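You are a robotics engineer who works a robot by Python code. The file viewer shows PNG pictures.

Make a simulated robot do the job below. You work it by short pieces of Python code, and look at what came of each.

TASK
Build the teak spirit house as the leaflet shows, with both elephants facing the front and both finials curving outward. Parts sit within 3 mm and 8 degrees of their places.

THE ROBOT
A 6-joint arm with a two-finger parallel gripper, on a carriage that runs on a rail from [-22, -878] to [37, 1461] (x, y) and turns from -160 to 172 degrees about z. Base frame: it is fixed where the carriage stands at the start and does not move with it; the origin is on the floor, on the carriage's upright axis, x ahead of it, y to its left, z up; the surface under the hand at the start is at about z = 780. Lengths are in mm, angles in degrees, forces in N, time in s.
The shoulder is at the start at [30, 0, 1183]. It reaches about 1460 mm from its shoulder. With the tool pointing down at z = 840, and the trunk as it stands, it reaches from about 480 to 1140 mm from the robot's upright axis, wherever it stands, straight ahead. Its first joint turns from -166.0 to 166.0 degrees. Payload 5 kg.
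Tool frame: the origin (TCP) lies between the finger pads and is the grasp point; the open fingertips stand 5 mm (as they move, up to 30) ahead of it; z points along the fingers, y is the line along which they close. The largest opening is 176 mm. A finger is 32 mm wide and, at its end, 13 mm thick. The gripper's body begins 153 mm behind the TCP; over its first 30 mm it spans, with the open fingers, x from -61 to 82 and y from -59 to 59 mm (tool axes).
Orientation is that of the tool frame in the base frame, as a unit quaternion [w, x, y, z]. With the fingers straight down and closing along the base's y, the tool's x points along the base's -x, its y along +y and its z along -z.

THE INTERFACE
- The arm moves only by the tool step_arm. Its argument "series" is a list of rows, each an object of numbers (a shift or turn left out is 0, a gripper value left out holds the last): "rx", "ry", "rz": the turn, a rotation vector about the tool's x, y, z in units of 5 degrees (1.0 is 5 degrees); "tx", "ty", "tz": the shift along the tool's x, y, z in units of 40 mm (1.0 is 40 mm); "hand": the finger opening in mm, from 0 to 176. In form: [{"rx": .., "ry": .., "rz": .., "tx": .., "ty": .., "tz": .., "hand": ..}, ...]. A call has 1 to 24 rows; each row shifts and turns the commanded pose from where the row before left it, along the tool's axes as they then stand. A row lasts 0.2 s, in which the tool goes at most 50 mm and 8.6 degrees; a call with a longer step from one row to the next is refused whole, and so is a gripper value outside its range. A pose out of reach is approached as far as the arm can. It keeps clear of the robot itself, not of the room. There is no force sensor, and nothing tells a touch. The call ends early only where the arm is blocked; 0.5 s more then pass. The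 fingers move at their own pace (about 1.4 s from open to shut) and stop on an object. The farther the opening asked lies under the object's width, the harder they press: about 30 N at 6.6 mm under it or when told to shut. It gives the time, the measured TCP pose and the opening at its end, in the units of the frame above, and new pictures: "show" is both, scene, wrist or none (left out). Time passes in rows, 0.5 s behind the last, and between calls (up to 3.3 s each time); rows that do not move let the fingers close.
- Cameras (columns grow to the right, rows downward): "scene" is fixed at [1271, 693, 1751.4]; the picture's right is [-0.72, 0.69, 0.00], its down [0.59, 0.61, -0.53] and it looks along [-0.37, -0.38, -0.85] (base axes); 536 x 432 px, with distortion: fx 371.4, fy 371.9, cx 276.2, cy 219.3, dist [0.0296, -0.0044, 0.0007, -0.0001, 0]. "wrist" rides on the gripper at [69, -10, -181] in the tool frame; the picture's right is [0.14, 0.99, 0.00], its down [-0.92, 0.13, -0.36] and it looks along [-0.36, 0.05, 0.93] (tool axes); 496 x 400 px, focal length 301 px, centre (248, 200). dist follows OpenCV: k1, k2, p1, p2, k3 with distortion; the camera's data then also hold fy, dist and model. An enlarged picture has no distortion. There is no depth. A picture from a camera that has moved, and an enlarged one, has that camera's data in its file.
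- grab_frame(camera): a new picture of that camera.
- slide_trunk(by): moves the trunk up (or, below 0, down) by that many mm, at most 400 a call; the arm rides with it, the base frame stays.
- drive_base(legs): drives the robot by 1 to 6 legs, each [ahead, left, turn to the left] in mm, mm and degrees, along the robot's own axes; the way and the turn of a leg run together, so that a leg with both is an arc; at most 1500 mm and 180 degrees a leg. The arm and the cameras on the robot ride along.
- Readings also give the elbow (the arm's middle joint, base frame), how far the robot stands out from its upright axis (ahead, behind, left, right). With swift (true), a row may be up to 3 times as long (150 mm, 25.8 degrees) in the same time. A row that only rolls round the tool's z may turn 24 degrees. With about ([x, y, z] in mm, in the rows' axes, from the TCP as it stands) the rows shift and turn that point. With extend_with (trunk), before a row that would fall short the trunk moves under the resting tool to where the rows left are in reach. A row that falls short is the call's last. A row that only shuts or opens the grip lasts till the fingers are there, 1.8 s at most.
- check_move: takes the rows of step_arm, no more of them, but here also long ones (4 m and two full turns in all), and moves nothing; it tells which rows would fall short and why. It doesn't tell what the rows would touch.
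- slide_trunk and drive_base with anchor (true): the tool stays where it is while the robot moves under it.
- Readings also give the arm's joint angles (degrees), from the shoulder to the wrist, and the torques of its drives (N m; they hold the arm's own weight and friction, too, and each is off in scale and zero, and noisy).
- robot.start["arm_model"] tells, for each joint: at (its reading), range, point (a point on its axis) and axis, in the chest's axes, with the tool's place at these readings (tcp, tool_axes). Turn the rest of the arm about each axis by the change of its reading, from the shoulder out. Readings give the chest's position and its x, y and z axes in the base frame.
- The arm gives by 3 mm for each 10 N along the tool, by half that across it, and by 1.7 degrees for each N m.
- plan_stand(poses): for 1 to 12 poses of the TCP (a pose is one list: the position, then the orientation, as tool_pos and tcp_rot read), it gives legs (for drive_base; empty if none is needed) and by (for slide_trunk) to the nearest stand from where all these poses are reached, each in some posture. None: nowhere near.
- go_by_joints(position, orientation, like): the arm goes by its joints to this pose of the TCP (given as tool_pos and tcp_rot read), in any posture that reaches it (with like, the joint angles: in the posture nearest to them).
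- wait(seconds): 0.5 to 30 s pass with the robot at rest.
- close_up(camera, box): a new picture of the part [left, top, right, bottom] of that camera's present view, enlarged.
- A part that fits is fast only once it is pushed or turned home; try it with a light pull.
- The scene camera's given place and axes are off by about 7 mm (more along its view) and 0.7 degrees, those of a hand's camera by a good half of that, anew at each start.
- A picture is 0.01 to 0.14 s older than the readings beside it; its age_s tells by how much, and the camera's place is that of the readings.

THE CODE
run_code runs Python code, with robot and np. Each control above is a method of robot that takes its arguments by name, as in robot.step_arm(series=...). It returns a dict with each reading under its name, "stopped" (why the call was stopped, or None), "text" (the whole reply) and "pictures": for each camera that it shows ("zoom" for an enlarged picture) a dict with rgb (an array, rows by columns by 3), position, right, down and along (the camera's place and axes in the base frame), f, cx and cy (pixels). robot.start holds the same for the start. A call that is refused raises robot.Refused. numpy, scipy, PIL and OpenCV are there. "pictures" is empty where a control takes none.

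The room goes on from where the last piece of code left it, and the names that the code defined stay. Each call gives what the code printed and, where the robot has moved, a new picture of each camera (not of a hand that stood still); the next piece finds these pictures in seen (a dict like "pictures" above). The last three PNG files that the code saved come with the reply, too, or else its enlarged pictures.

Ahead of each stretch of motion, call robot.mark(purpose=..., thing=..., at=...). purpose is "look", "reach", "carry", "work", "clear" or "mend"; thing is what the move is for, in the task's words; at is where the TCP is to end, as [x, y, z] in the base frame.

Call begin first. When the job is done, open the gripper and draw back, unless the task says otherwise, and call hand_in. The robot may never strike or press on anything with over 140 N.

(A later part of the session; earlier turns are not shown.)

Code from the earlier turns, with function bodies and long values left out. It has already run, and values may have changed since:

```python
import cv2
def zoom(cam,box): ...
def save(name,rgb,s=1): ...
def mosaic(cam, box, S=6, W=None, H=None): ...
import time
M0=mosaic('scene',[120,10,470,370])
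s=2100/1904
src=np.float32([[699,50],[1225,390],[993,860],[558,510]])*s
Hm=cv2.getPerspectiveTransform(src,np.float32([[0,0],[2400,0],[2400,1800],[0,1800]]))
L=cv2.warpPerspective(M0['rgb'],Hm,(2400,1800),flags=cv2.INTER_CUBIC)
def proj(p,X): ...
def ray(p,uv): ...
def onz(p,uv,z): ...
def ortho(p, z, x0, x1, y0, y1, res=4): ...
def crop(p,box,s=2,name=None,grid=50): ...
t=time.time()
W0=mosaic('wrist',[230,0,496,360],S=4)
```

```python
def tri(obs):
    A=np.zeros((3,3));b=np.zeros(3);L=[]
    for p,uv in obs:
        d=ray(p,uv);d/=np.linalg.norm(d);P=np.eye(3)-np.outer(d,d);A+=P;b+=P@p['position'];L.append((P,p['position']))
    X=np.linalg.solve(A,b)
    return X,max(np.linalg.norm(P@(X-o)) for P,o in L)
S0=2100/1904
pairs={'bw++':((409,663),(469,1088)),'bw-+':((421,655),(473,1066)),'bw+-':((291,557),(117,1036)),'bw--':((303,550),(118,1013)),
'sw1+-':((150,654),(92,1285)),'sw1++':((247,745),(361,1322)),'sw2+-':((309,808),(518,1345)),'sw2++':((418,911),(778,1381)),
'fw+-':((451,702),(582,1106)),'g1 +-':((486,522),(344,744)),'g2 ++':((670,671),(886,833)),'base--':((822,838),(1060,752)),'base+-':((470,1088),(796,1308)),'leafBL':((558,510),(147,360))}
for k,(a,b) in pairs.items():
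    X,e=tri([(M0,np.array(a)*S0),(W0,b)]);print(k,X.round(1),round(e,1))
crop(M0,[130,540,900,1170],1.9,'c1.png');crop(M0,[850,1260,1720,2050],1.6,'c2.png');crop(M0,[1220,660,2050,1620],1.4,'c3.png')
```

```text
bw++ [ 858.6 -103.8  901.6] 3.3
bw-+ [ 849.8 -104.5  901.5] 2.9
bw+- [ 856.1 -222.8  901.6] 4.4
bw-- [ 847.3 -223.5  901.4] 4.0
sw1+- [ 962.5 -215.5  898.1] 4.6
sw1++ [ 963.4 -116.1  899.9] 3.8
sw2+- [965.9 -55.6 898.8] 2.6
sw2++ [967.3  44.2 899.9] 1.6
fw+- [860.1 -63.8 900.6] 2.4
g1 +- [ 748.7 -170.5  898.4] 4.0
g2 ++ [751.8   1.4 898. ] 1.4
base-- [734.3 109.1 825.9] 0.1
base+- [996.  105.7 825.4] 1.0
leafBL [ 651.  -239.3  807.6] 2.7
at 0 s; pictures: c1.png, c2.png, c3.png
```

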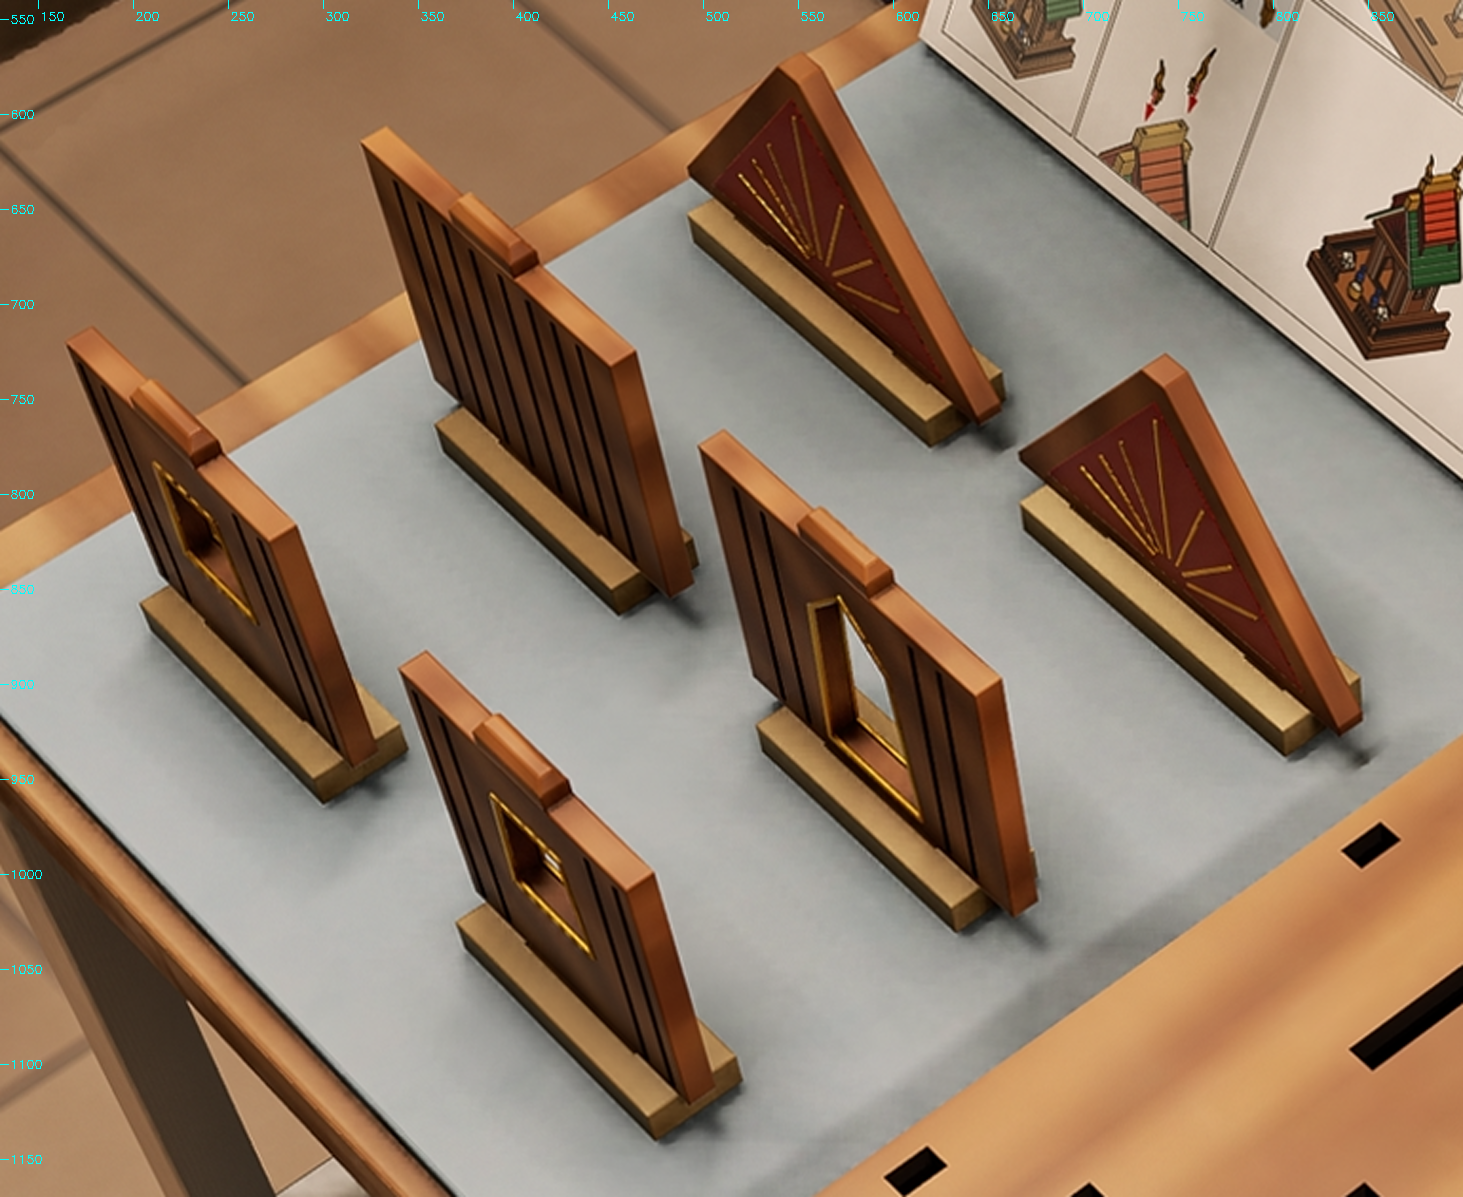

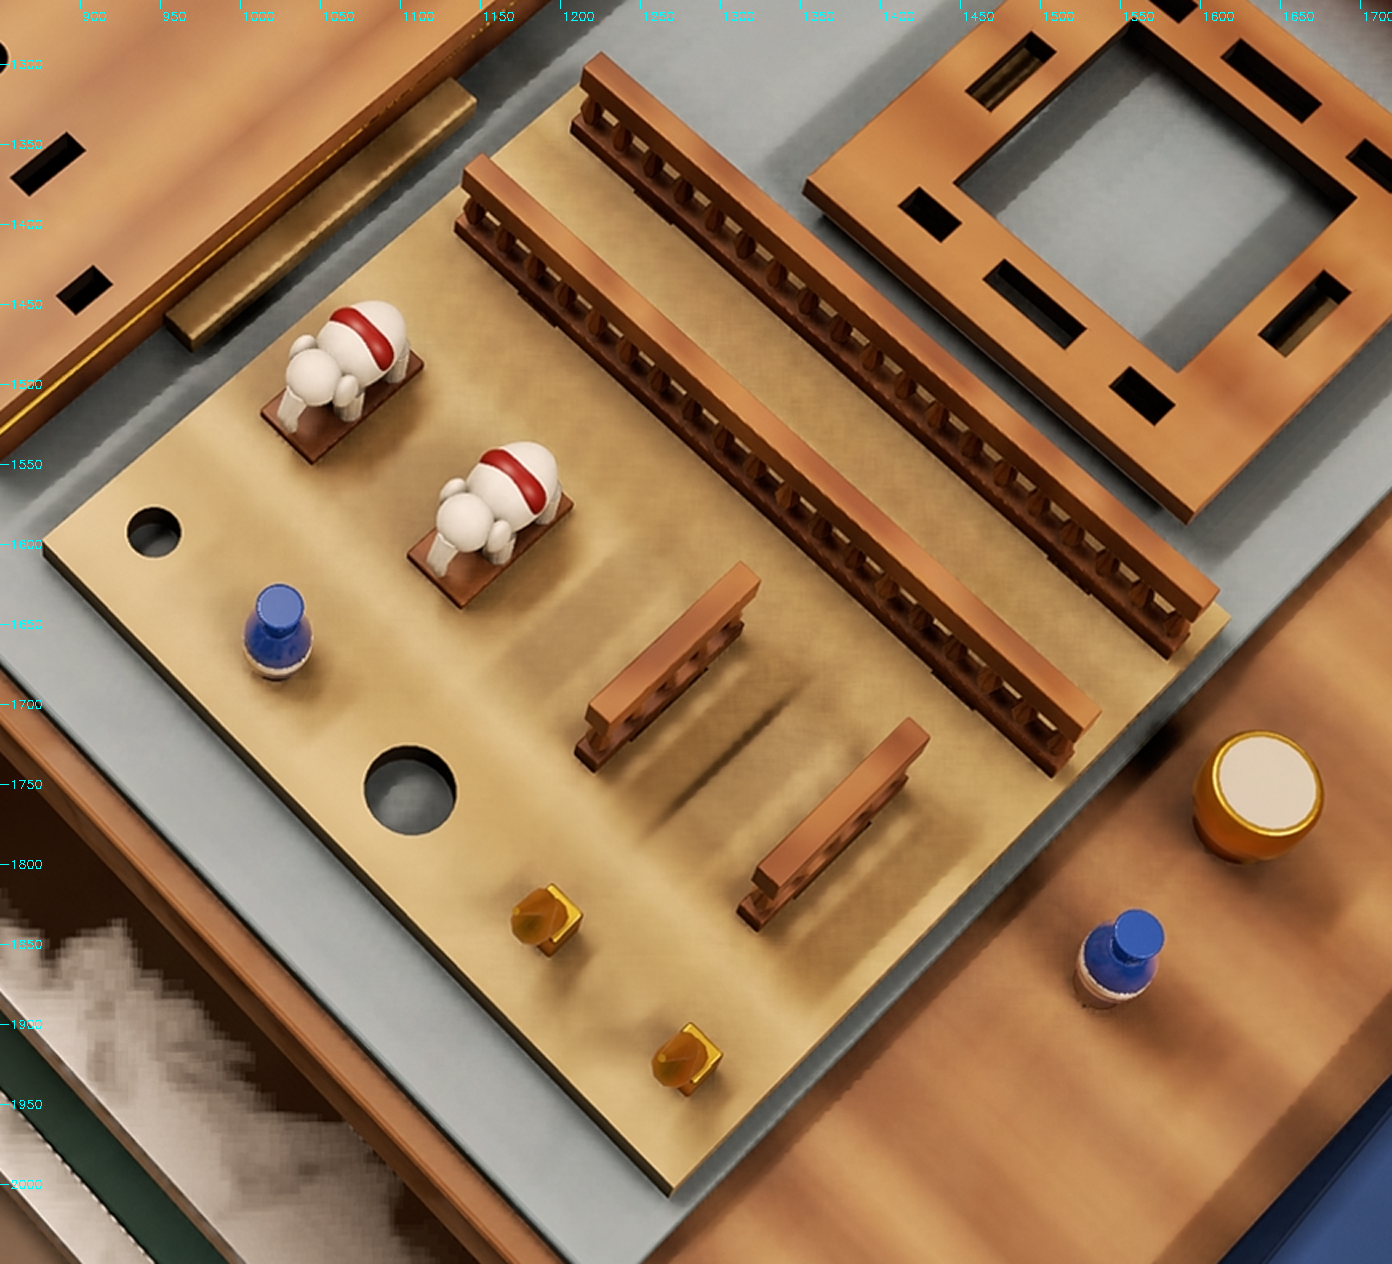

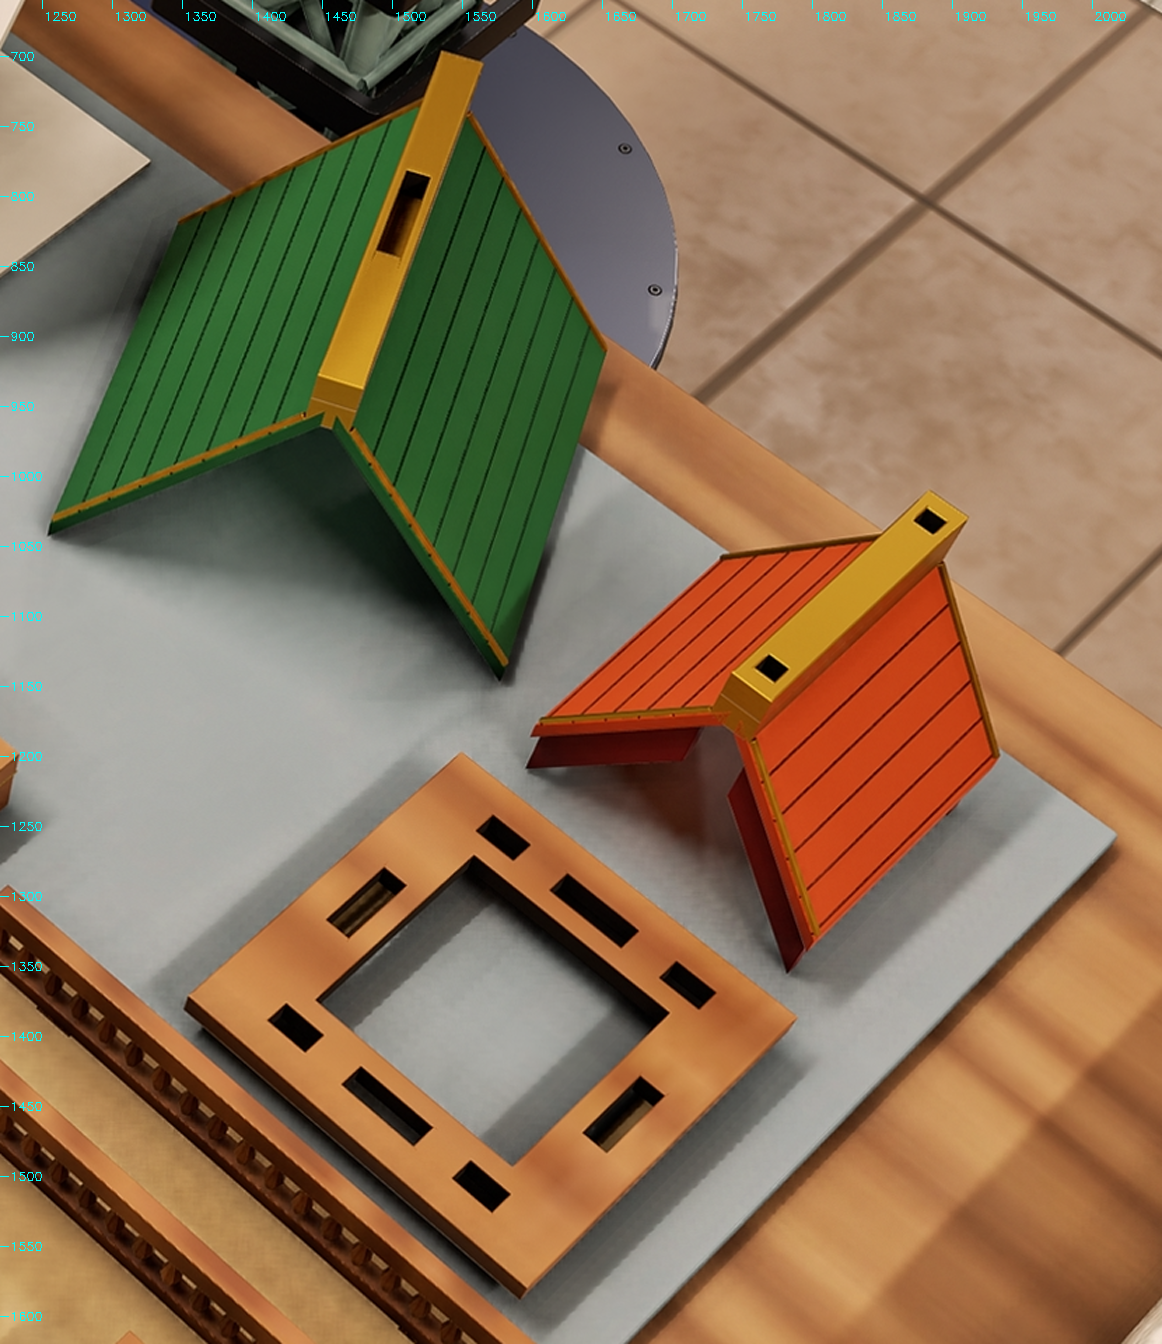

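```python
src=r'''
import numpy as np, cv2, time
from PIL import Image
from scipy.spatial.transform import Rotation as Rot
from scipy.ndimage import map_coordinates, gaussian_filter1d
def rv(v):
    return cv2.Rodrigues(np.radians(np.asarray(v,float)))[0]
def Rz(a):
    a=np.radians(a);c,s=np.cos(a),np.sin(a);return np.array([[c,-s,0],[s,c,0],[0,0,1.]])
def orthon(R):
    U,_,Vt=np.linalg.svd(R);return U@Vt
def mosaic(cam,box=None,S=6):
    w,h=(536,432) if cam=='scene' else (496,400)
    f0,cx0,cy0=(371.4,276.2,219.3) if cam=='scene' else (300.8,248.,200.)
    if box is None: box=[0,0,w,h]
    tw,th=int(np.ceil(w/S)),int(np.ceil(h/S))
    l,t,r,b=[int(round(v)) for v in box]
    l=max(0,min(l,w-tw));t=max(0,min(t,h-th));r=min(w,max(r,l+tw));b=min(h,max(b,t+th))
    f=f0*S
    shp=(int((b-t)*S),int((r-l)*S))
    cx=(cx0-l)*S-.5; cy=(cy0-t)*S-.5
    wsum=np.zeros(shp,np.float32); acc=np.zeros(shp+(3,),np.float32)
    nx=int(np.ceil((r-l-tw)/(tw*0.94)))+1; ny=int(np.ceil((b-t-th)/(th*0.94)))+1
    for x in np.linspace(l,r-tw,nx):
        for y in np.linspace(t,b-th,ny):
            z=robot.close_up(camera=cam,box=[int(x),int(y),int(x)+tw,int(y)+th])['pictures']['zoom']
            s=f/z['f']
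            M=np.array([[s,0,cx-s*(z['cx']-.5)],[0,s,cy-s*(z['cy']-.5)]])
            hh,ww=z['rgb'].shape[:2]
            wt=np.minimum.outer(np.minimum(np.arange(hh)+1,hh-np.arange(hh)),np.minimum(np.arange(ww)+1,ww-np.arange(ww))).astype(np.float32)**2
            wm=cv2.warpAffine(wt,M,shp[::-1])
            acc+=cv2.warpAffine(z['rgb'].astype(np.float32),M,shp[::-1],flags=cv2.INTER_CUBIC,borderMode=cv2.BORDER_REPLICATE)*wm[...,None]
            wsum+=wm
    out=np.clip(acc/np.maximum(wsum,1e-6)[...,None],0,255).astype(np.uint8)
    return dict(rgb=out,position=z['position'],right=z['right'],down=z['down'],along=z['along'],f=f,cx=cx,cy=cy,cam=cam,S=S)
# ---------- parameters
if 'P' not in globals(): P={};PRI={};OBJ={};VIEW={};OBS={};PTS={}
def par(n,v,sig):
    P[n]=float(v);PRI[n]=(float(v),float(sig))
def par6(n,v,st,sr):
    st=np.broadcast_to(st,3);sr=np.broadcast_to(sr,3)
    for i in range(6): par(f'{n}.{i}',v[i],st[i] if i<3 else sr[i-3])
def g6(Q,n): return np.array([Q[f'{n}.{i}'] for i in range(6)])
def n6(n): return [f'{n}.{i}' for i in range(6)]
_a=np.radians(8);_t=np.radians(21.17)
_r=np.array([np.sin(_a),np.cos(_a),0]);_o=np.array([np.cos(_a),-np.sin(_a),0]);_al=np.cos(_t)*np.array([0,0,1.])-np.sin(_t)*_o
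if 'RTC' not in globals(): RTC=np.stack([_r,np.cross(_al,_r),_al],1); TTC=np.array([69.3,-9.7,-181.5])
def addview(name,v,cam=None,pose=None,rd=None):
    v['cam']=cam or v['cam'];v['name']=name
    v['R0']=orthon(np.stack([v['right'],v['down'],v['along']],1));v['t0']=np.array(v['position'],float)
    v['pose']=pose;v['rd']=rd
    VIEW[name]=v;return v
POSE=globals().get('POSE',{})
def addpose(name,Rt,tt,st=0.4,sr=0.08):
    POSE[name]=(Rt,tt);par6('p:'+name,np.zeros(6),st,sr)
def toolpose(Q,name):
    R,t=POSE[name];d=g6(Q,'p:'+name);return rv(d[3:])@R,t+d[:3]
def campose(Q,v):
    if v['cam']=='scene':
        d=g6(Q,'scene');return v['R0']@rv(d[3:]),v['t0']+d[:3]
    R,t=toolpose(Q,v['pose']);d=g6(Q,'wrist')
    return R@RTC@rv(d[3:]),t+R@(TTC+d[:3])
def cal(v):
    if isinstance(v,str): v=VIEW[v]
    R,t=campose(P,v);w=dict(v);w.update(position=t,right=R[:,0],down=R[:,1],along=R[:,2]);return w
def pr(v,R,t,X):
    c=(X-t)@R;return np.stack([v['cx']+v['f']*c[...,0]/c[...,2],v['cy']+v['f']*c[...,1]/c[...,2]],-1)
# objects: pose params (x,y,z,rx,ry,yaw); parent None (world), 'tool', or another object
def addobj(name,shape,pose,st=(10,10,10),sr=(.05,.05,3),parent=None,R0=None):
    OBJ[name]=dict(shape=shape,parent=parent,R0=np.eye(3) if R0 is None else R0);par6('o:'+name,pose,st,sr)
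def objpose(Q,name,v=None):
    o=OBJ[name];d=g6(Q,'o:'+name);R=o['R0']@Rz(d[5])@rv([d[3],d[4],0]);t=d[:3]
    if o['parent']=='tool': Rp,tp=toolpose(Q,v['pose'])
    elif o['parent']: Rp,tp=objpose(Q,o['parent'],v)
    else: return R,t
    return Rp@R,tp+Rp@t
class Rec(dict):
    def __init__(s,d): s.d=d;s.used=set()
    def __getitem__(s,k): s.used.add(k);return s.d[k]
def loop(V):
    V=np.asarray(V,float);return np.stack([V,np.roll(V,-1,0)],1)
def rect(cx,cy,z,a,b):
    return loop([[cx-a/2,cy-b/2,z],[cx+a/2,cy-b/2,z],[cx+a/2,cy+b/2,z],[cx-a/2,cy+b/2,z]])
def circ(cx,cy,z,d,n=16):
    a=np.arange(n)*2*np.pi/n;r=d/2/np.cos(np.pi/n);return loop(np.stack([cx+r*np.cos(a),cy+r*np.sin(a),np.full(n,z)],1))
def prism(poly,T,y0=0):
    A=np.array([[x,y0-T/2,z] for x,z in poly],float);B=A+[0,T,0]
    return np.concatenate([loop(A),loop(B),np.stack([A,B],1)]),np.concatenate([A,B])
def box(cx,cy,z0,z1,a,b):
    return prism([(cx-a/2,z0),(cx+a/2,z0),(cx+a/2,z1),(cx-a/2,z1)],b,cy)
SH=globals().get('SH',{})
from scipy.spatial import ConvexHull
def solids(name,v):
    R,t=objpose(P,name,v);return [ConvexHull(s@R.T+t).equations for s in SH[OBJ[name]['shape']](P)[1]]
def hidden(X,c,sol,eps=0.35):
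    D=c-X;hid=np.zeros(len(X),bool)
    for E in sol:
        num=-(X@E[:,:3].T+E[:,3]+eps);den=D@E[:,:3].T
        with np.errstate(divide='ignore',invalid='ignore'): tt=num/den
        hi=np.where(den>0,tt,1).min(1);lo=np.where(den<0,tt,0).max(1)
        hid|=(np.maximum(lo,0)<np.minimum(hi,1))
    return hid
def edges_w(Q,name,v):
    R,t=objpose(Q,name,v);return SH[OBJ[name]['shape']](Q)[0]@R.T+t
def chunks(v,name,occ,L=24):
    Rc,tc=campose(P,v);E=edges_w(P,name,v)
    sol=sum([solids(o,v) for o in set([name]+list(occ))],[])+v.get('extra',[])
    out=[];H,W=v['rgb'].shape[:2]
    for i,e in enumerate(E):
        if (((e-tc)@Rc)[:,2]<20).any(): continue
        u=pr(v,Rc,tc,e);ln=np.linalg.norm(u[1]-u[0])
        if ln<3 or ln>2e4: continue
        m=min(3/ln,.2);n=max(1,int(round(ln/L)));ts=np.linspace(m,1-m,2*n+1)
        X=e[0]+ts[:,None]*(e[1]-e[0]);U=pr(v,Rc,tc,X)
        ok=(U[:,0]>4)&(U[:,0]<W-5)&(U[:,1]>4)&(U[:,1]<H-5)
        if not ok.any(): continue
        ok&=~hidden(X,tc,sol)
        if 'mask' in v:
            Ui=np.clip(U.astype(int),0,[W-1,H-1]);ok&=~v['mask'][Ui[:,1],Ui[:,0]]
        for k in range(n):
            if ok[2*k:2*k+3].all(): out.append((i,U[2*k],U[2*k+2]))
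    return out
def measure(vn,name,occ=(),search=4,thr=5,sig=None):
    v=VIEW[vn];img=v['rgb'];ch=chunks(v,name,occ);res=[]
    offs=np.arange(-search-2,search+2.01,.5)
    for i,a,b in ch:
        d=b-a;ln=np.linalg.norm(d);n=np.array([-d[1],d[0]])/ln
        ts=np.linspace(0,1,max(3,int(ln)))
        G=(a+ts[:,None]*d)[:,None,:]+offs[None,:,None]*n
        G=G.astype(np.float32)
        prof=cv2.remap(img,G[...,0],G[...,1],cv2.INTER_LINEAR).astype(float).mean(0)
        g=np.linalg.norm(gaussian_filter1d(prof,1.4,axis=0,order=1,mode='nearest'),axis=1)*2
        pk=[k for k in range(4,len(g)-4) if g[k]>=g[k-1] and g[k]>g[k+1] and g[k]>thr]
        if not pk: continue
        k=max(pk,key=lambda k:g[k]**.7*np.exp(-.5*(offs[k]/(search*.7))**2))
        dk=.5*(g[k-1]-g[k+1])/(g[k-1]-2*g[k]+g[k+1])
        res.append((i,*((a+b)/2+(offs[k]+dk*.5)*n),min(1,ln/16)))
    if not res: OBS.pop((vn,name),None);return 0
    res=np.array(res);idx=res[:,0].astype(int);cnt=np.bincount(idx)[idx]
    sig=sig or (0.5 if v['cam']=='scene' else 0.7)
    OBS[(vn,name)]=dict(idx=idx,q=res[:,1:3],sig=sig,w=np.sqrt(res[:,3]/np.maximum(1,cnt/3)))
    return len(res)
def resid(Q,key):
    if len(key)==3:
        o=PTS[key];v=VIEW[key[0]];Rc,tc=campose(Q,v);R,t=objpose(Q,key[1],v)
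        X=np.array(o['X'](Q) if callable(o['X']) else o['X'],float)
        return (pr(v,Rc,tc,X@R.T+t)-o['q']).ravel()
    o=OBS[key];v=VIEW[key[0]];Rc,tc=campose(Q,v)
    U=pr(v,Rc,tc,edges_w(Q,key[1],v)[o['idx']]);d=U[:,1]-U[:,0];q=o['q']-U[:,0]
    return (d[:,0]*q[:,1]-d[:,1]*q[:,0])/np.linalg.norm(d,axis=1)
def click(vn,name,X,q,sig=1.5):
    PTS[(vn,name,'pt')]=dict(X=X,q=np.array(q,float),sig=sig,w=1.)
COV={}
def solve(free=None,keys=None,it=5,rob=2.0):
    keys=list(OBS)+list(PTS) if keys is None else keys
    dep={}
    for k in keys:
        r=Rec(P);resid(r,k);d=[n for n in r.used if PRI[n][1]>0 and (free is None or free(n))]
        if d: dep[k]=d
    names=sorted(set(sum(dep.values(),[])));ix={n:i for i,n in enumerate(names)};Js={}
    for itn in range(it):
        A=np.diag([1/PRI[n][1]**2 for n in names]);b=np.array([(PRI[n][0]-P[n])/PRI[n][1]**2 for n in names])
        for k,d in dep.items():
            o=PTS[k] if len(k)==3 else OBS[k];r=resid(P,k)
            if itn<2 or itn%4==0:
                J=np.zeros((len(r),len(d)))
                for j,n in enumerate(d):
                    x=P[n];P[n]=x+1e-3;J[:,j]=(resid(P,k)-r)/1e-3;P[n]=x
                Js[k]=J
            J=Js[k]
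            w=(o['w']/o['sig'])**2/(1+(r/(o['sig']*rob*(8 if len(k)==3 else 1)))**2)
            ii=[ix[n] for n in d];A[np.ix_(ii,ii)]+=J.T@(J*w[:,None]);b[ii]-=J.T@(w*r)
        dx=np.linalg.solve(A,b)
        for n,x in zip(names,dx): P[n]+=x
    C=np.sqrt(np.diag(np.linalg.inv(A)));COV.update(zip(names,C))
def report(keys=None):
    for k in (keys or list(OBS)+list(PTS)):
        r=resid(P,k);print(k,len(r),'med %.2f'%np.median(abs(r)),'in %.2f'%np.mean(abs(r)<1.5))
def show(*pre):
    for p in pre:
        if p+'.0' in P: print(p,g6(P,p).round(2),'+-',np.array([COV.get(n,0) for n in n6(p)]).round(2))
        else: print({n:round(P[n],2) for n in P if n.startswith(p)})
def overlay(vn,names,fn,occ=(),box=None,s=None,pad=30,pts=True):
    v=VIEW[vn];ch=[c for n in names for c in chunks(v,n,list(names)+list(occ),L=12)]
    H,W=v['rgb'].shape[:2]
    if box is None:
        U=np.array([c[1] for c in ch]);box=[max(0,U[:,0].min()-pad),max(0,U[:,1].min()-pad),min(W,U[:,0].max()+pad),min(H,U[:,1].max()+pad)]
    box=[int(x) for x in box]
    s=s or min(4,1100/max(box[2]-box[0],box[3]-box[1]))
    im=crop(v,box,s,grid=50 if s>.9 else 100);T=lambda u:tuple(int(x) for x in ((u-box[:2]+.5)*s-.5)*16)
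    for i,a,b in ch: cv2.line(im,T(a),T(a+(b-a)*.55),(0,255,0),1,cv2.LINE_AA,4)
    if pts:
        for n in names:
            if (vn,n) in OBS:
                for q,r in zip(OBS[(vn,n)]['q'],resid(P,(vn,n))):
                    if abs(r)>1.5: cv2.circle(im,T(q),24,(255,0,255),-1,cv2.LINE_AA,4)
    if fn: save(fn,im)
    return im
'''
open('fw.py','w').write(src);exec(src)
par6('scene',np.zeros(6),8,0.7);par6('wrist',np.zeros(6),4,0.4)
# shapes
for n,v,sg in [('T',10,1),('H',100,5),('Wb',120,3),('Ws',100,3),('tw',30,2),('th',9,3)]: par('w.'+n,v,sg)
def wall(Q,W):
    e,s=box(0,0,0,Q['w.H'],W,Q['w.T']);e2,s2=box(0,0,Q['w.H'],Q['w.H']+7,Q['w.tw'],Q['w.T'])
    e3,s3=box(0,0,-10,0,50,Q['w.T'])
    return np.concatenate([e,e2[[1,3,5,7]]]),[s,s2,s3]
SH['wb']=lambda Q:wall(Q,Q['w.Wb']);SH['ws']=lambda Q:wall(Q,Q['w.Ws'])
for n,v,sg in [('W',140,8),('h0',5,3),('H',95,8),('a',10,3)]: par('g.'+n,v,sg)
def gable(Q):
    W,h0,H,a=Q['g.W'],Q['g.h0'],Q['g.H'],Q['g.a']
    e,s=prism([(-W/2,0),(W/2,0),(W/2,h0),(a/2,H),(-a/2,H),(-W/2,h0)],Q['w.T']);return e,[s]
SH['gable']=gable
for n,v in dict(Lx=260,Ly=240,xb=-110,xf=0,xs=-55,ys=55,sl=51,sw=10.5,xr=80,yr=108,rl=15,rw=9,xe=60,ye=70,el=23,ew=9,xv=50,yv=30,dv=15,xp=92,dp=25,xq=118,yq=68,ql=31,qw=9).items(): par('b.'+n,v,3)
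def base(Q):
    q=lambda n:Q['b.'+n]
    E=[rect(0,0,0,q('Lx'),q('Ly')),rect(q('xb'),0,0,q('sw'),q('sl')),rect(q('xf'),0,0,q('sw'),q('sl')),circ(q('xp'),0,0,q('dp'))]
    for s in(-1,1):
        E+=[rect(q('xs'),s*q('ys'),0,q('sl'),q('sw')),rect(q('xr'),s*q('yr'),0,q('rl'),q('rw')),rect(-q('xr'),s*q('yr'),0,q('rl'),q('rw')),rect(q('xe'),s*q('ye'),0,q('el'),q('ew')),rect(q('xq'),s*q('yq'),0,q('qw'),q('ql')),circ(q('xv'),s*q('yv'),0,q('dv'),12)]
    return np.concatenate(E),[box(0,0,-30,0,q('Lx'),q('Ly'))[1]]
SH['base']=base
for v in (M0,W0): v['cx']-=.5; v['cy']-=.5
addview('s0',M0,'scene','p0');addview('w0',W0,'wrist','p0')
Rt=W0['R0']@RTC.T; addpose('p0',Rt,W0['t0']-Rt@TTC,2,0.1)
print(Rt.round(4),POSE['p0'][1])
addobj('base','base',[866,229,825,0,0,1])
addobj('bw','wb',[853,-163,800,0,0,91]);addobj('fw','wb',[855,-3,800,0,0,91]);addobj('sw1','ws',[958,-165,800,0,0,91]);addobj('sw2','ws',[962,-5,800,0,0,91])
addobj('g1','gable',[744,-165,800,0,0,91]);addobj('g2','gable',[747,-3,800,0,0,91])
c1=lambda u,v:(130+u/1.9-.24,540+v/1.9-.24)
# wall local X=+y world, local Y=-x world
def wv(Wn,L): return lambda Q:[[a*Q[Wn]/2,b*Q['w.T']/2,c*Q['w.H']] for a,b,c in L]
click('s0','bw',wv('w.Wb',[(-1,-1,1),(-1,1,1),(1,-1,1),(1,1,1),(1,-1,0),(1,1,0),(-1,-1,0)]),[c1(361,143),c1(386,127),c1(611,367),c1(636,350),c1(671,598),c1(694,583),c1(434,380)])
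click('s0','fw',wv('w.Wb',[(-1,-1,1),(-1,1,1),(1,-1,1),(1,1,1),(1,-1,0),(1,1,0),(-1,-1,0)]),[c1(698,446),c1(723,430),c1(975,697),c1(1002,679),c1(1015,917),c1(1038,901),c1(753,677)])
click('s0','sw1',wv('w.Ws',[(-1,-1,1),(-1,1,1),(1,-1,1),(1,1,1),(1,-1,0),(1,1,0)]),[c1(66,344),c1(92,326),c1(270,543),c1(297,526),c1(355,767),c1(378,751)])
click('s0','sw2',wv('w.Ws',[(-1,-1,1),(-1,1,1),(1,-1,1),(1,1,1),(1,-1,0),(1,1,0)]),[c1(398,668),c1(426,651),c1(626,892),c1(654,873),c1(691,1104),c1(715,1087)])
click('w0','bw',wv('w.Wb',[(-1,-1,1),(-1,1,1),(1,-1,1),(1,1,1),(-1,1,0),(1,1,0)]),[(117,1036),(118,1013),(469,1088),(473,1066),(115,890),(405,936)])
click('w0','fw',wv('w.Wb',[(-1,-1,1),(-1,1,1),(-1,1,0)]),[(582,1106),(588,1084),(498,951)])
click('w0','sw1',wv('w.Ws',[(-1,-1,1),(1,-1,1),(1,1,1),(-1,1,0),(1,1,0)]),[(92,1285),(361,1322),(365,1304),(93,1110),(318,1142)])
click('w0','sw2',wv('w.Ws',[(-1,-1,1),(1,-1,1),(1,1,1),(-1,1,0),(1,1,0)]),[(518,1345),(778,1381),(782,1363),(451,1163),(668,1194)])
def gv(L): return lambda Q:[[a*(Q['g.a'] if c==2 else Q['g.W'])/2,b*Q['w.T']/2,[0,Q['g.h0'],Q['g.H']][c]] for a,b,c in L]
click('s0','g1',gv([(-1,1,2),(1,1,2),(1,-1,2),(-1,-1,2),(1,-1,0),(1,1,0),(-1,-1,1)]),[c1(803,52),c1(821,68),c1(798,83),c1(779,66),c1(982,426),c1(1001,412),c1(688,167)])
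click('s0','g2',gv([(-1,1,2),(1,1,2),(1,-1,2),(-1,-1,2),(1,-1,0),(1,1,0),(-1,-1,1)]),[c1(1165,354),c1(1187,371),c1(1163,387),c1(1142,369),c1(1342,736),c1(1362,720),c1(1018,453)])
click('w0','g1',gv([(-1,1,2),(1,1,2),(1,-1,2),(-1,-1,2),(1,1,1),(-1,1,1),(-1,-1,1)]),[(348,717),(380,721),(375,749),(344,744),(505,682),(120,618),(116,640)])
click('w0','g2',gv([(-1,1,2),(1,1,2),(1,-1,2),(-1,-1,2),(1,1,1),(-1,1,1),(-1,-1,1)]),[(865,803),(898,808),(886,834),(857,830),(926,754),(553,690),(546,711)])
click('s0','base',lambda Q:[[a*Q['b.Lx']/2,b*Q['b.Ly']/2,0] for a,b in[(-1,-1),(-1,1),(1,1),(1,-1)]],np.array([(822,838),(1118,1088),(762,1385),(470,1088)])*S0)
click('w0','base',lambda Q:[[Q['b.Lx']/2,-Q['b.Ly']/2,0],[-Q['b.xr'],-Q['b.yr'],0]],[(796,1308),(1037,889)],3)
solve(it=8);report();show('scene','wrist','w.','g.','b.L',*['o:'+n for n in OBJ])
```

```text
[[-1.e+00  7.e-04 -1.e-04]
 [ 7.e-04  1.e+00  7.e-04]
 [ 1.e-04  7.e-04 -1.e+00]] [ 713.47951547 -254.41837789 1055.79656035]
('s0', 'bw', 'pt') 14 med 0.22 in 1.00
('s0', 'fw', 'pt') 14 med 0.27 in 1.00
('s0', 'sw1', 'pt') 12 med 0.40 in 1.00
('s0', 'sw2', 'pt') 12 med 0.31 in 1.00
('w0', 'bw', 'pt') 12 med 0.77 in 0.75
('w0', 'fw', 'pt') 6 med 0.49 in 1.00
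('w0', 'sw1', 'pt') 10 med 0.27 in 1.00
('w0', 'sw2', 'pt') 10 med 0.41 in 0.80
('s0', 'g1', 'pt') 14 med 0.33 in 1.00
('s0', 'g2', 'pt') 14 med 0.33 in 1.00
('w0', 'g1', 'pt') 14 med 0.62 in 0.93
('w0', 'g2', 'pt') 14 med 0.59 in 0.86
('s0', 'base', 'pt') 8 med 0.36 in 1.00
('w0', 'base', 'pt') 4 med 0.31 in 1.00
scene [-6.08 -7.05 -1.6  -0.62  0.09  0.25] +- [5.16 5.1  4.79 0.17 0.18 0.25]
wrist [ 0.51 -0.85 -2.14  0.03 -0.35 -0.46] +- [3.06 3.06 2.93 0.18 0.18 0.26]
{'w.T': np.float64(8.63), 'w.H': np.float64(94.82), 'w.Wb': np.float64(120.92), 'w.Ws': np.float64(100.5), 'w.tw': 30.0, 'w.th': 9.0}
{'g.W': np.float64(147.23), 'g.h0': np.float64(2.93), 'g.H': np.float64(89.33), 'g.a': np.float64(9.86)}
{'b.Lx': np.float64(260.75), 'b.Ly': np.float64(241.32)}
o:base [868.93 231.71 820.06  -0.    -0.    -1.27] +- [3.15 3.06 3.17 0.05 0.05 0.31]
o:bw [ 8.5464e+02 -1.6143e+02  7.9913e+02 -0.0000e+00 -1.0000e-02  8.8820e+01] +- [2.83 2.82 3.09 0.05 0.05 0.34]
o:fw [ 8.5843e+02 -4.7000e-01  7.9888e+02 -0.0000e+00 -0.0000e+00  8.8840e+01] +- [2.78 2.77 3.07 0.05 0.05 0.38]
o:sw1 [ 9.6030e+02 -1.6374e+02  7.9898e+02  0.0000e+00  1.0000e-02  8.8890e+01] +- [2.9  2.9  3.1  0.05 0.05 0.4 ]
o:sw2 [ 9.6408e+02 -2.8400e+00  7.9910e+02 -0.0000e+00  1.0000e-02  8.8830e+01] +- [2.85 2.86 3.1  0.05 0.05 0.39]
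o:g1 [ 743.74 -163.81  798.97   -0.      0.     88.79] +- [2.84 2.84 3.12 0.05 0.05 0.36]
o:g2 [ 7.4758e+02  1.9200e+00  7.9898e+02  1.0000e-02 -1.0000e-02  8.8640e+01] +- [2.79 2.8  3.09 0.05 0.05 0.36]
at 0 s; pictures: none, as the robot has not moved
```

```python
np.set_printoptions(suppress=True,linewidth=160)
def show(*pre):
    for p in pre:
        if p+'.0' in P: print(p,g6(P,p).round(2),'+-',np.array([COV.get(n,0) for n in n6(p)]).round(2))
        else: print(' '.join('%s=%.2f'%(n,P[n]) for n in P if n.startswith(p)))
m=np.zeros(W0['rgb'].shape[:2],np.uint8)
cv2.fillPoly(m,[np.array([(620,745),(720,755),(820,840),(960,860),(1064,960),(1064,1440),(970,1440),(930,1335),(700,1090),(565,930)])],1);W0['mask']=m>0
parts=['bw','fw','sw1','sw2','g1','g2']
for sr in (6,3,2):
    for o in parts+['base']:
        measure('s0',o,parts,search=sr if o=='base' else min(sr,3))
        if o!='base' or sr<6: measure('w0',o,parts,search=min(sr,4))
    solve(it=5)
report(list(OBS));show('scene','wrist','w.','g.','b.',*['o:'+n for n in OBJ])
overlay('s0',['base'],'a.png');overlay('w0',parts+['base'],'b.png');overlay('s0',parts,'c.png');print(W0['position'])
```

```text
('s0', 'bw') 39 med 0.24 in 1.00
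('w0', 'bw') 59 med 0.34 in 0.93
('s0', 'fw') 42 med 0.17 in 0.93
('w0', 'fw') 30 med 0.38 in 1.00
('s0', 'sw1') 37 med 0.31 in 1.00
('w0', 'sw1') 52 med 0.38 in 1.00
('s0', 'sw2') 39 med 0.17 in 0.92
('w0', 'sw2') 57 med 0.29 in 0.98
('s0', 'g1') 36 med 0.14 in 1.00
('w0', 'g1') 55 med 0.31 in 0.93
('s0', 'g2') 41 med 0.14 in 1.00
('w0', 'g2') 53 med 0.22 in 0.94
('s0', 'base') 200 med 0.06 in 1.00
('w0', 'base') 21 med 0.05 in 1.00
scene [-6.27 -8.52 -2.05 -0.65  0.12  0.3 ] +- [4.75 4.6  4.   0.06 0.15 0.23]
wrist [ 0.35 -0.58 -1.74 -0.02 -0.3  -0.51] +- [3.01 3.   2.88 0.11 0.14 0.26]
w.T=8.88 w.H=95.37 w.Wb=120.51 w.Ws=100.36 w.tw=29.86 w.th=9.00
g.W=146.38 g.h0=3.93 g.H=89.56 g.a=9.81
b.Lx=261.24 b.Ly=241.21 b.xb=-111.08 b.xf=0.48 b.xs=-55.33 b.ys=55.76 b.sl=50.86 b.sw=9.65 b.xr=80.40 b.yr=108.51 b.rl=14.64 b.rw=8.59 b.xe=60.25 b.ye=70.33 b.el=22.75 b.ew=8.63 b.xv=50.20 b.yv=30.16 b.dv=14.50 b.xp=92.45 b.dp=24.55 b.xq=118.57 b.yq=68.35 b.ql=30.72 b.qw=8.67
o:base [868.86 230.68 821.4   -0.02   0.01  -1.34] +- [3.01 2.95 2.92 0.05 0.04 0.27]
o:bw [ 854.47 -160.98  799.41   -0.01   -0.01   88.71] +- [2.79 2.78 2.96 0.04 0.05 0.28]
o:fw [858.27  -0.27 799.27   0.    -0.01  88.71] +- [2.73 2.74 2.95 0.04 0.05 0.28]
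o:sw1 [ 960.05 -163.44  799.22   -0.01    0.01   88.78] +- [2.84 2.85 2.96 0.04 0.05 0.28]
o:sw2 [963.78  -2.8  799.38  -0.01   0.01  88.69] +- [2.79 2.81 2.96 0.04 0.05 0.28]
o:g1 [ 743.84 -163.48  799.4     0.     -0.     88.66] +- [2.81 2.8  2.97 0.04 0.05 0.28]
o:g2 [747.74   2.26 799.25   0.02  -0.01  88.69] +- [2.75 2.76 2.96 0.04 0.04 0.28]
[ 644.2 -264.2 1237.3]
at 0 s; pictures: a.png, b.png, c.png
```

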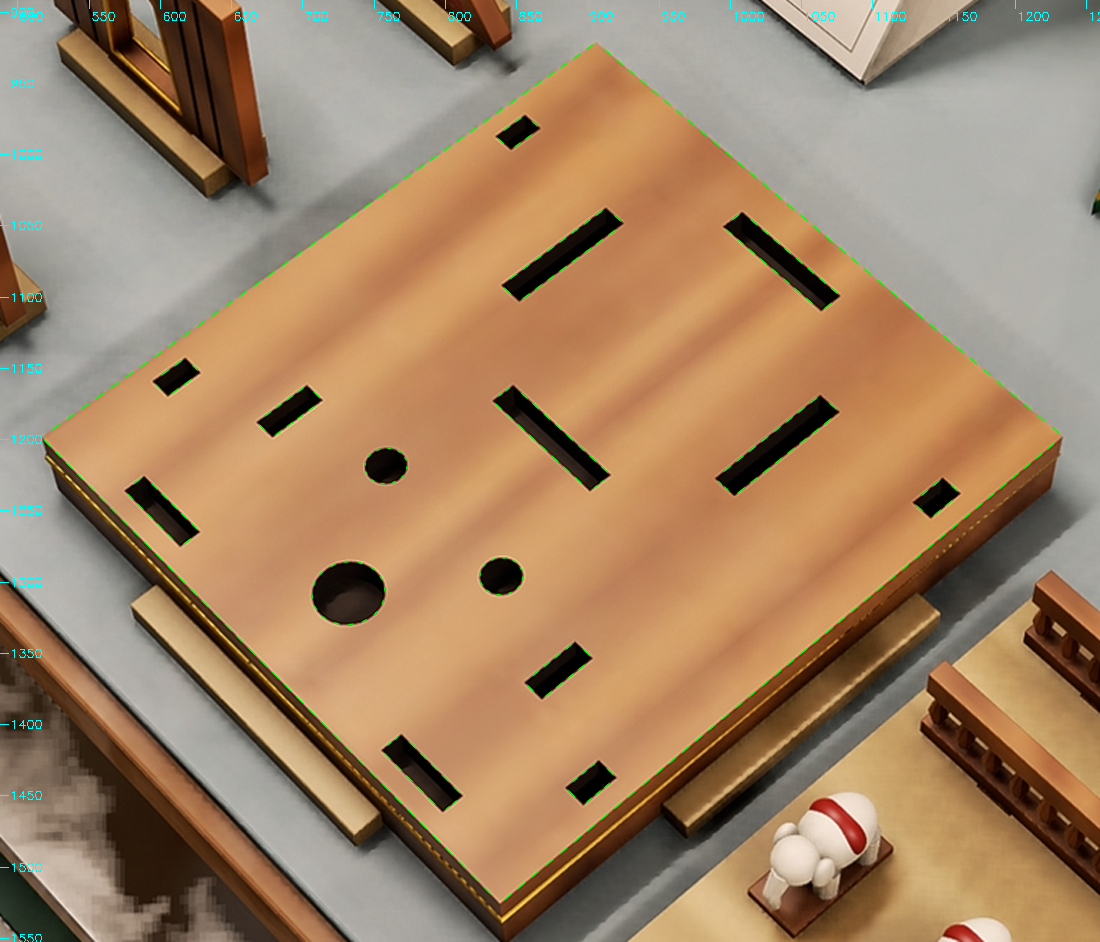

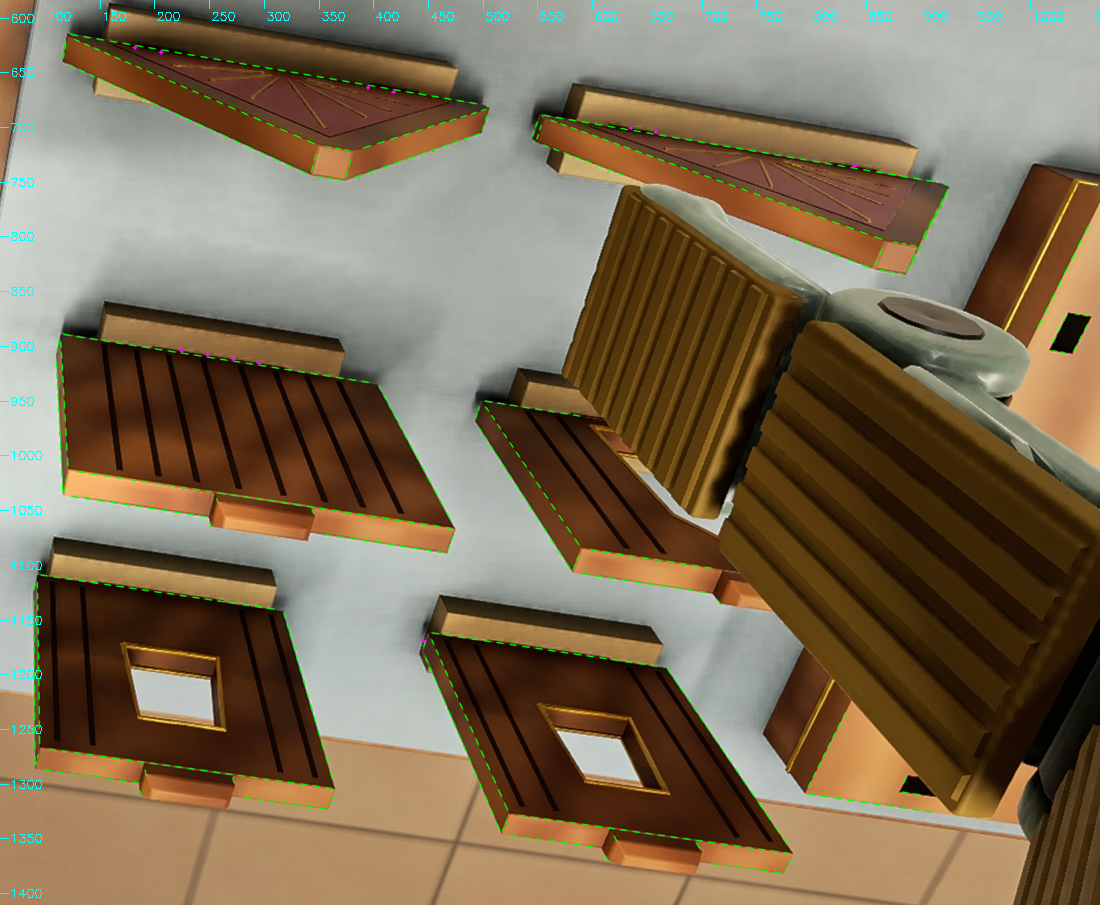

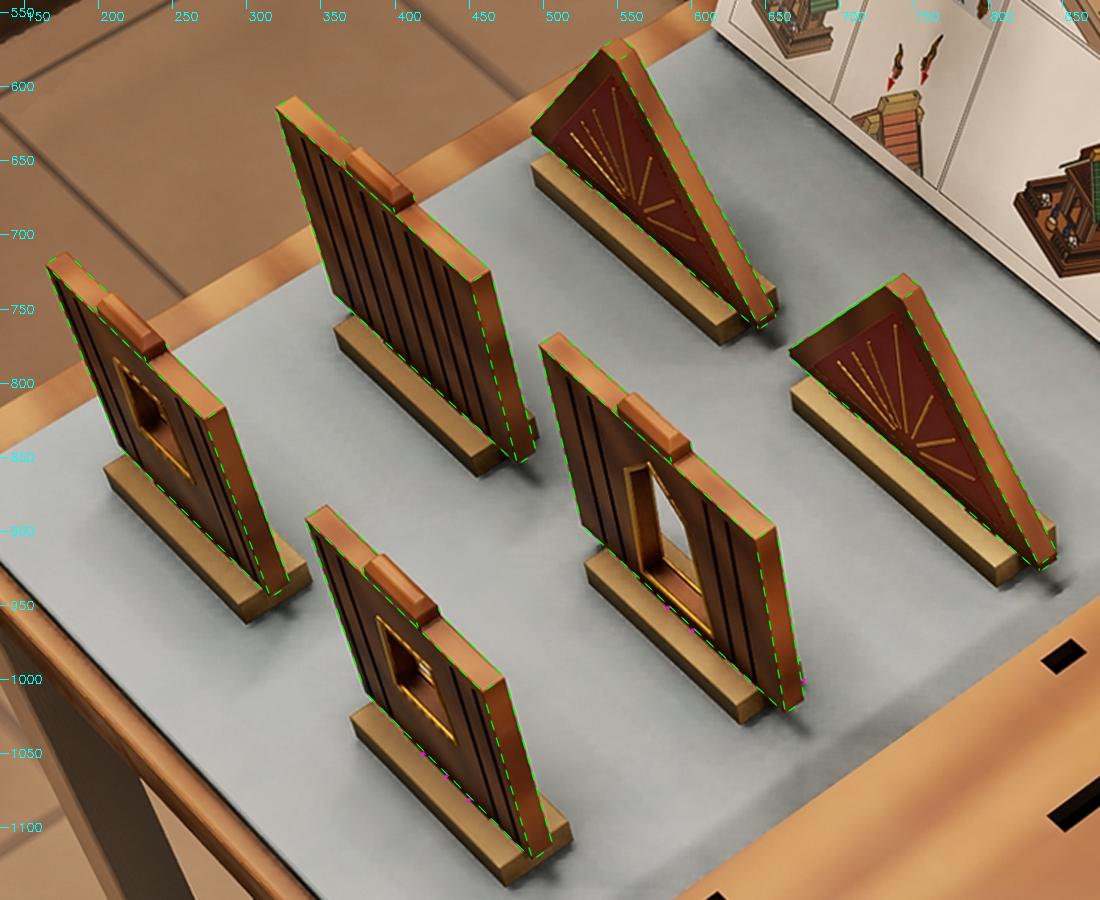

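```python
for n,v in dict(Lx=260,Ly=240,xb=-110.5,xf=0.5,xs=-55,ys=55.5,xr=80,yr=108,xe=60,ye=70,xv=50,yv=30,xp=92,xq=118,yq=68).items(): par('b.'+n,v,0)
for n,v in dict(sl=50.6,sw=9.6,rl=14.6,rw=8.6,el=22.6,ew=8.6,ql=30.6,qw=8.6,dv=14.45,dp=24.45).items(): par('b.'+n,v,0)
for n,v in dict(T=9,H=95,Wb=120,Ws=100,tw=30).items(): par('w.'+n,v,0)
PTS.clear();solve(it=6);show('scene','wrist','g.',*['o:'+n for n in OBJ])
def toolray(vn,uv):
    v=VIEW[vn];d=g6(P,'wrist');Rc=RTC@rv(d[3:]);return TTC+d[:3],Rc@np.array([(uv[0]-v['cx'])/v['f'],(uv[1]-v['cy'])/v['f'],1])
def ontool(vn,uv,ax,val):
    o,d=toolray(vn,uv);return o+d*(val-o[ax])/d[ax]
for uv in [(630,757),(575,925),(775,862),(695,1055),(800,885),(720,1075),(935,1320)]: print(uv,ontool('w0',uv,1,88).round(1))
c=cal('s0')
for n,uv in dict(mat1=(85,793),mat2=(1115,1876),mat3=(1828,1138),lBL=(558,510),lBR=(993,860),lback=(1203,703)).items(): print(n,onz(c,np.array(uv)*S0,783).round(1))
yd=Rz(-1.3)[:,1]
for uv,b in [((699,50),(558,510)),((1225,390),(993,860))]:
    B=onz(c,np.array(b)*S0,785);d=ray(c,np.array(uv)*S0);print(c['position']+d*((B-c['position'])@yd)/(d@yd))
G=mosaic('scene',[150,0,240,72]);save('a.png',G['rgb'],2)
save('b.png',robot.start['pictures']['wrist']['rgb'],2)
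```

```text
scene [ -8.42 -11.59  -5.18  -0.65   0.11   0.32] +- [4.37 3.48 2.84 0.06 0.15 0.23]
wrist [-0.27  0.03 -1.06 -0.04 -0.26 -0.48] +- [2.95 2.9  2.82 0.11 0.14 0.26]
g.W=145.56 g.h0=4.04 g.H=89.18 g.a=9.52
o:base [868.84 229.66 822.73  -0.02   0.01  -1.36] +- [3.   2.74 2.73 0.04 0.04 0.27]
o:bw [ 854.33 -160.33  800.62   -0.     -0.     88.64] +- [2.79 2.73 2.72 0.04 0.05 0.28]
o:fw [858.19  -0.26 800.6    0.    -0.01  88.67] +- [2.73 2.73 2.72 0.04 0.05 0.28]
o:sw1 [ 959.44 -162.8   800.49   -0.01   -0.     88.67] +- [2.79 2.8  2.72 0.04 0.05 0.28]
o:sw2 [963.19  -2.89 800.7   -0.01   0.    88.59] +- [2.73 2.8  2.72 0.04 0.05 0.28]
o:g1 [ 744.25 -162.8   800.68    0.     -0.01   88.61] +- [2.79 2.75 2.74 0.05 0.05 0.28]
o:g2 [748.22   2.34 800.63   0.01   0.    88.65] +- [2.73 2.75 2.73 0.05 0.04 0.28]
(630, 757) [18.5 88.   2.6]
(575, 925) [-12.1  88.    2.3]
(775, 862) [ 19.3  88.  -40.6]
(695, 1055) [-10.6  88.  -39.8]
(800, 885) [ 18.9  88.  -46.7]
(720, 1075) [ -9.6  88.  -46.1]
(935, 1320) [ -9.2  88.  -89.1]
mat1 [1019.8 -256.9  783. ]
mat2 [1041.   625.4  783. ]
mat3 [460.8 637.8 783. ]
lBL [ 643.5 -248.2  783. ]
lBR [651.7 175.3 783. ]
lback [461.2 179.9 783. ]
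[ 494.60234068 -242.83476502 1048.37049415]
[ 502.95720586  179.74431068 1046.26479083]
at 0 s; pictures: a.png, b.png
```

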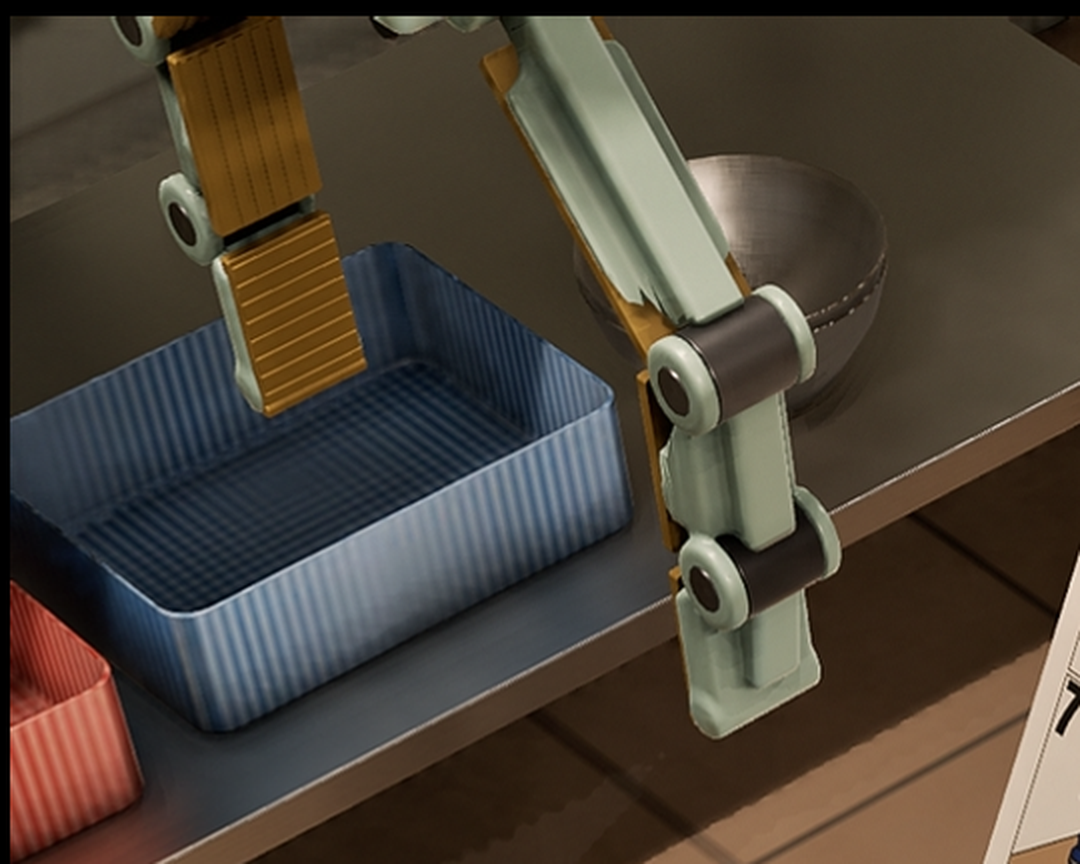

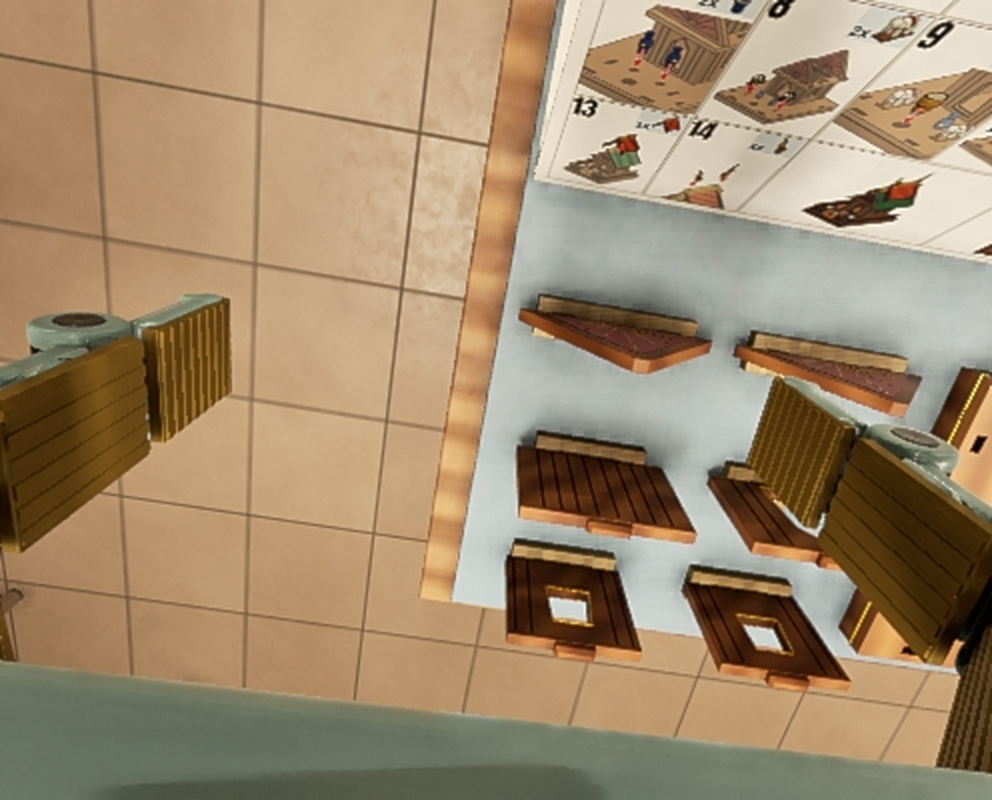

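```python
addview('s0f',G,'scene','p0')
F1=addview('w0l',mosaic('wrist',[50,140,133,230]),'wrist','p0');F2=addview('w0r',mosaic('wrist',[360,180,443,270]),'wrist','p0')
crop(F1,[0,0,498,540],2,'a.png');crop(F2,[0,0,498,540],2,'b.png')
```

```text
at 0 s; pictures: a.png, b.png
```

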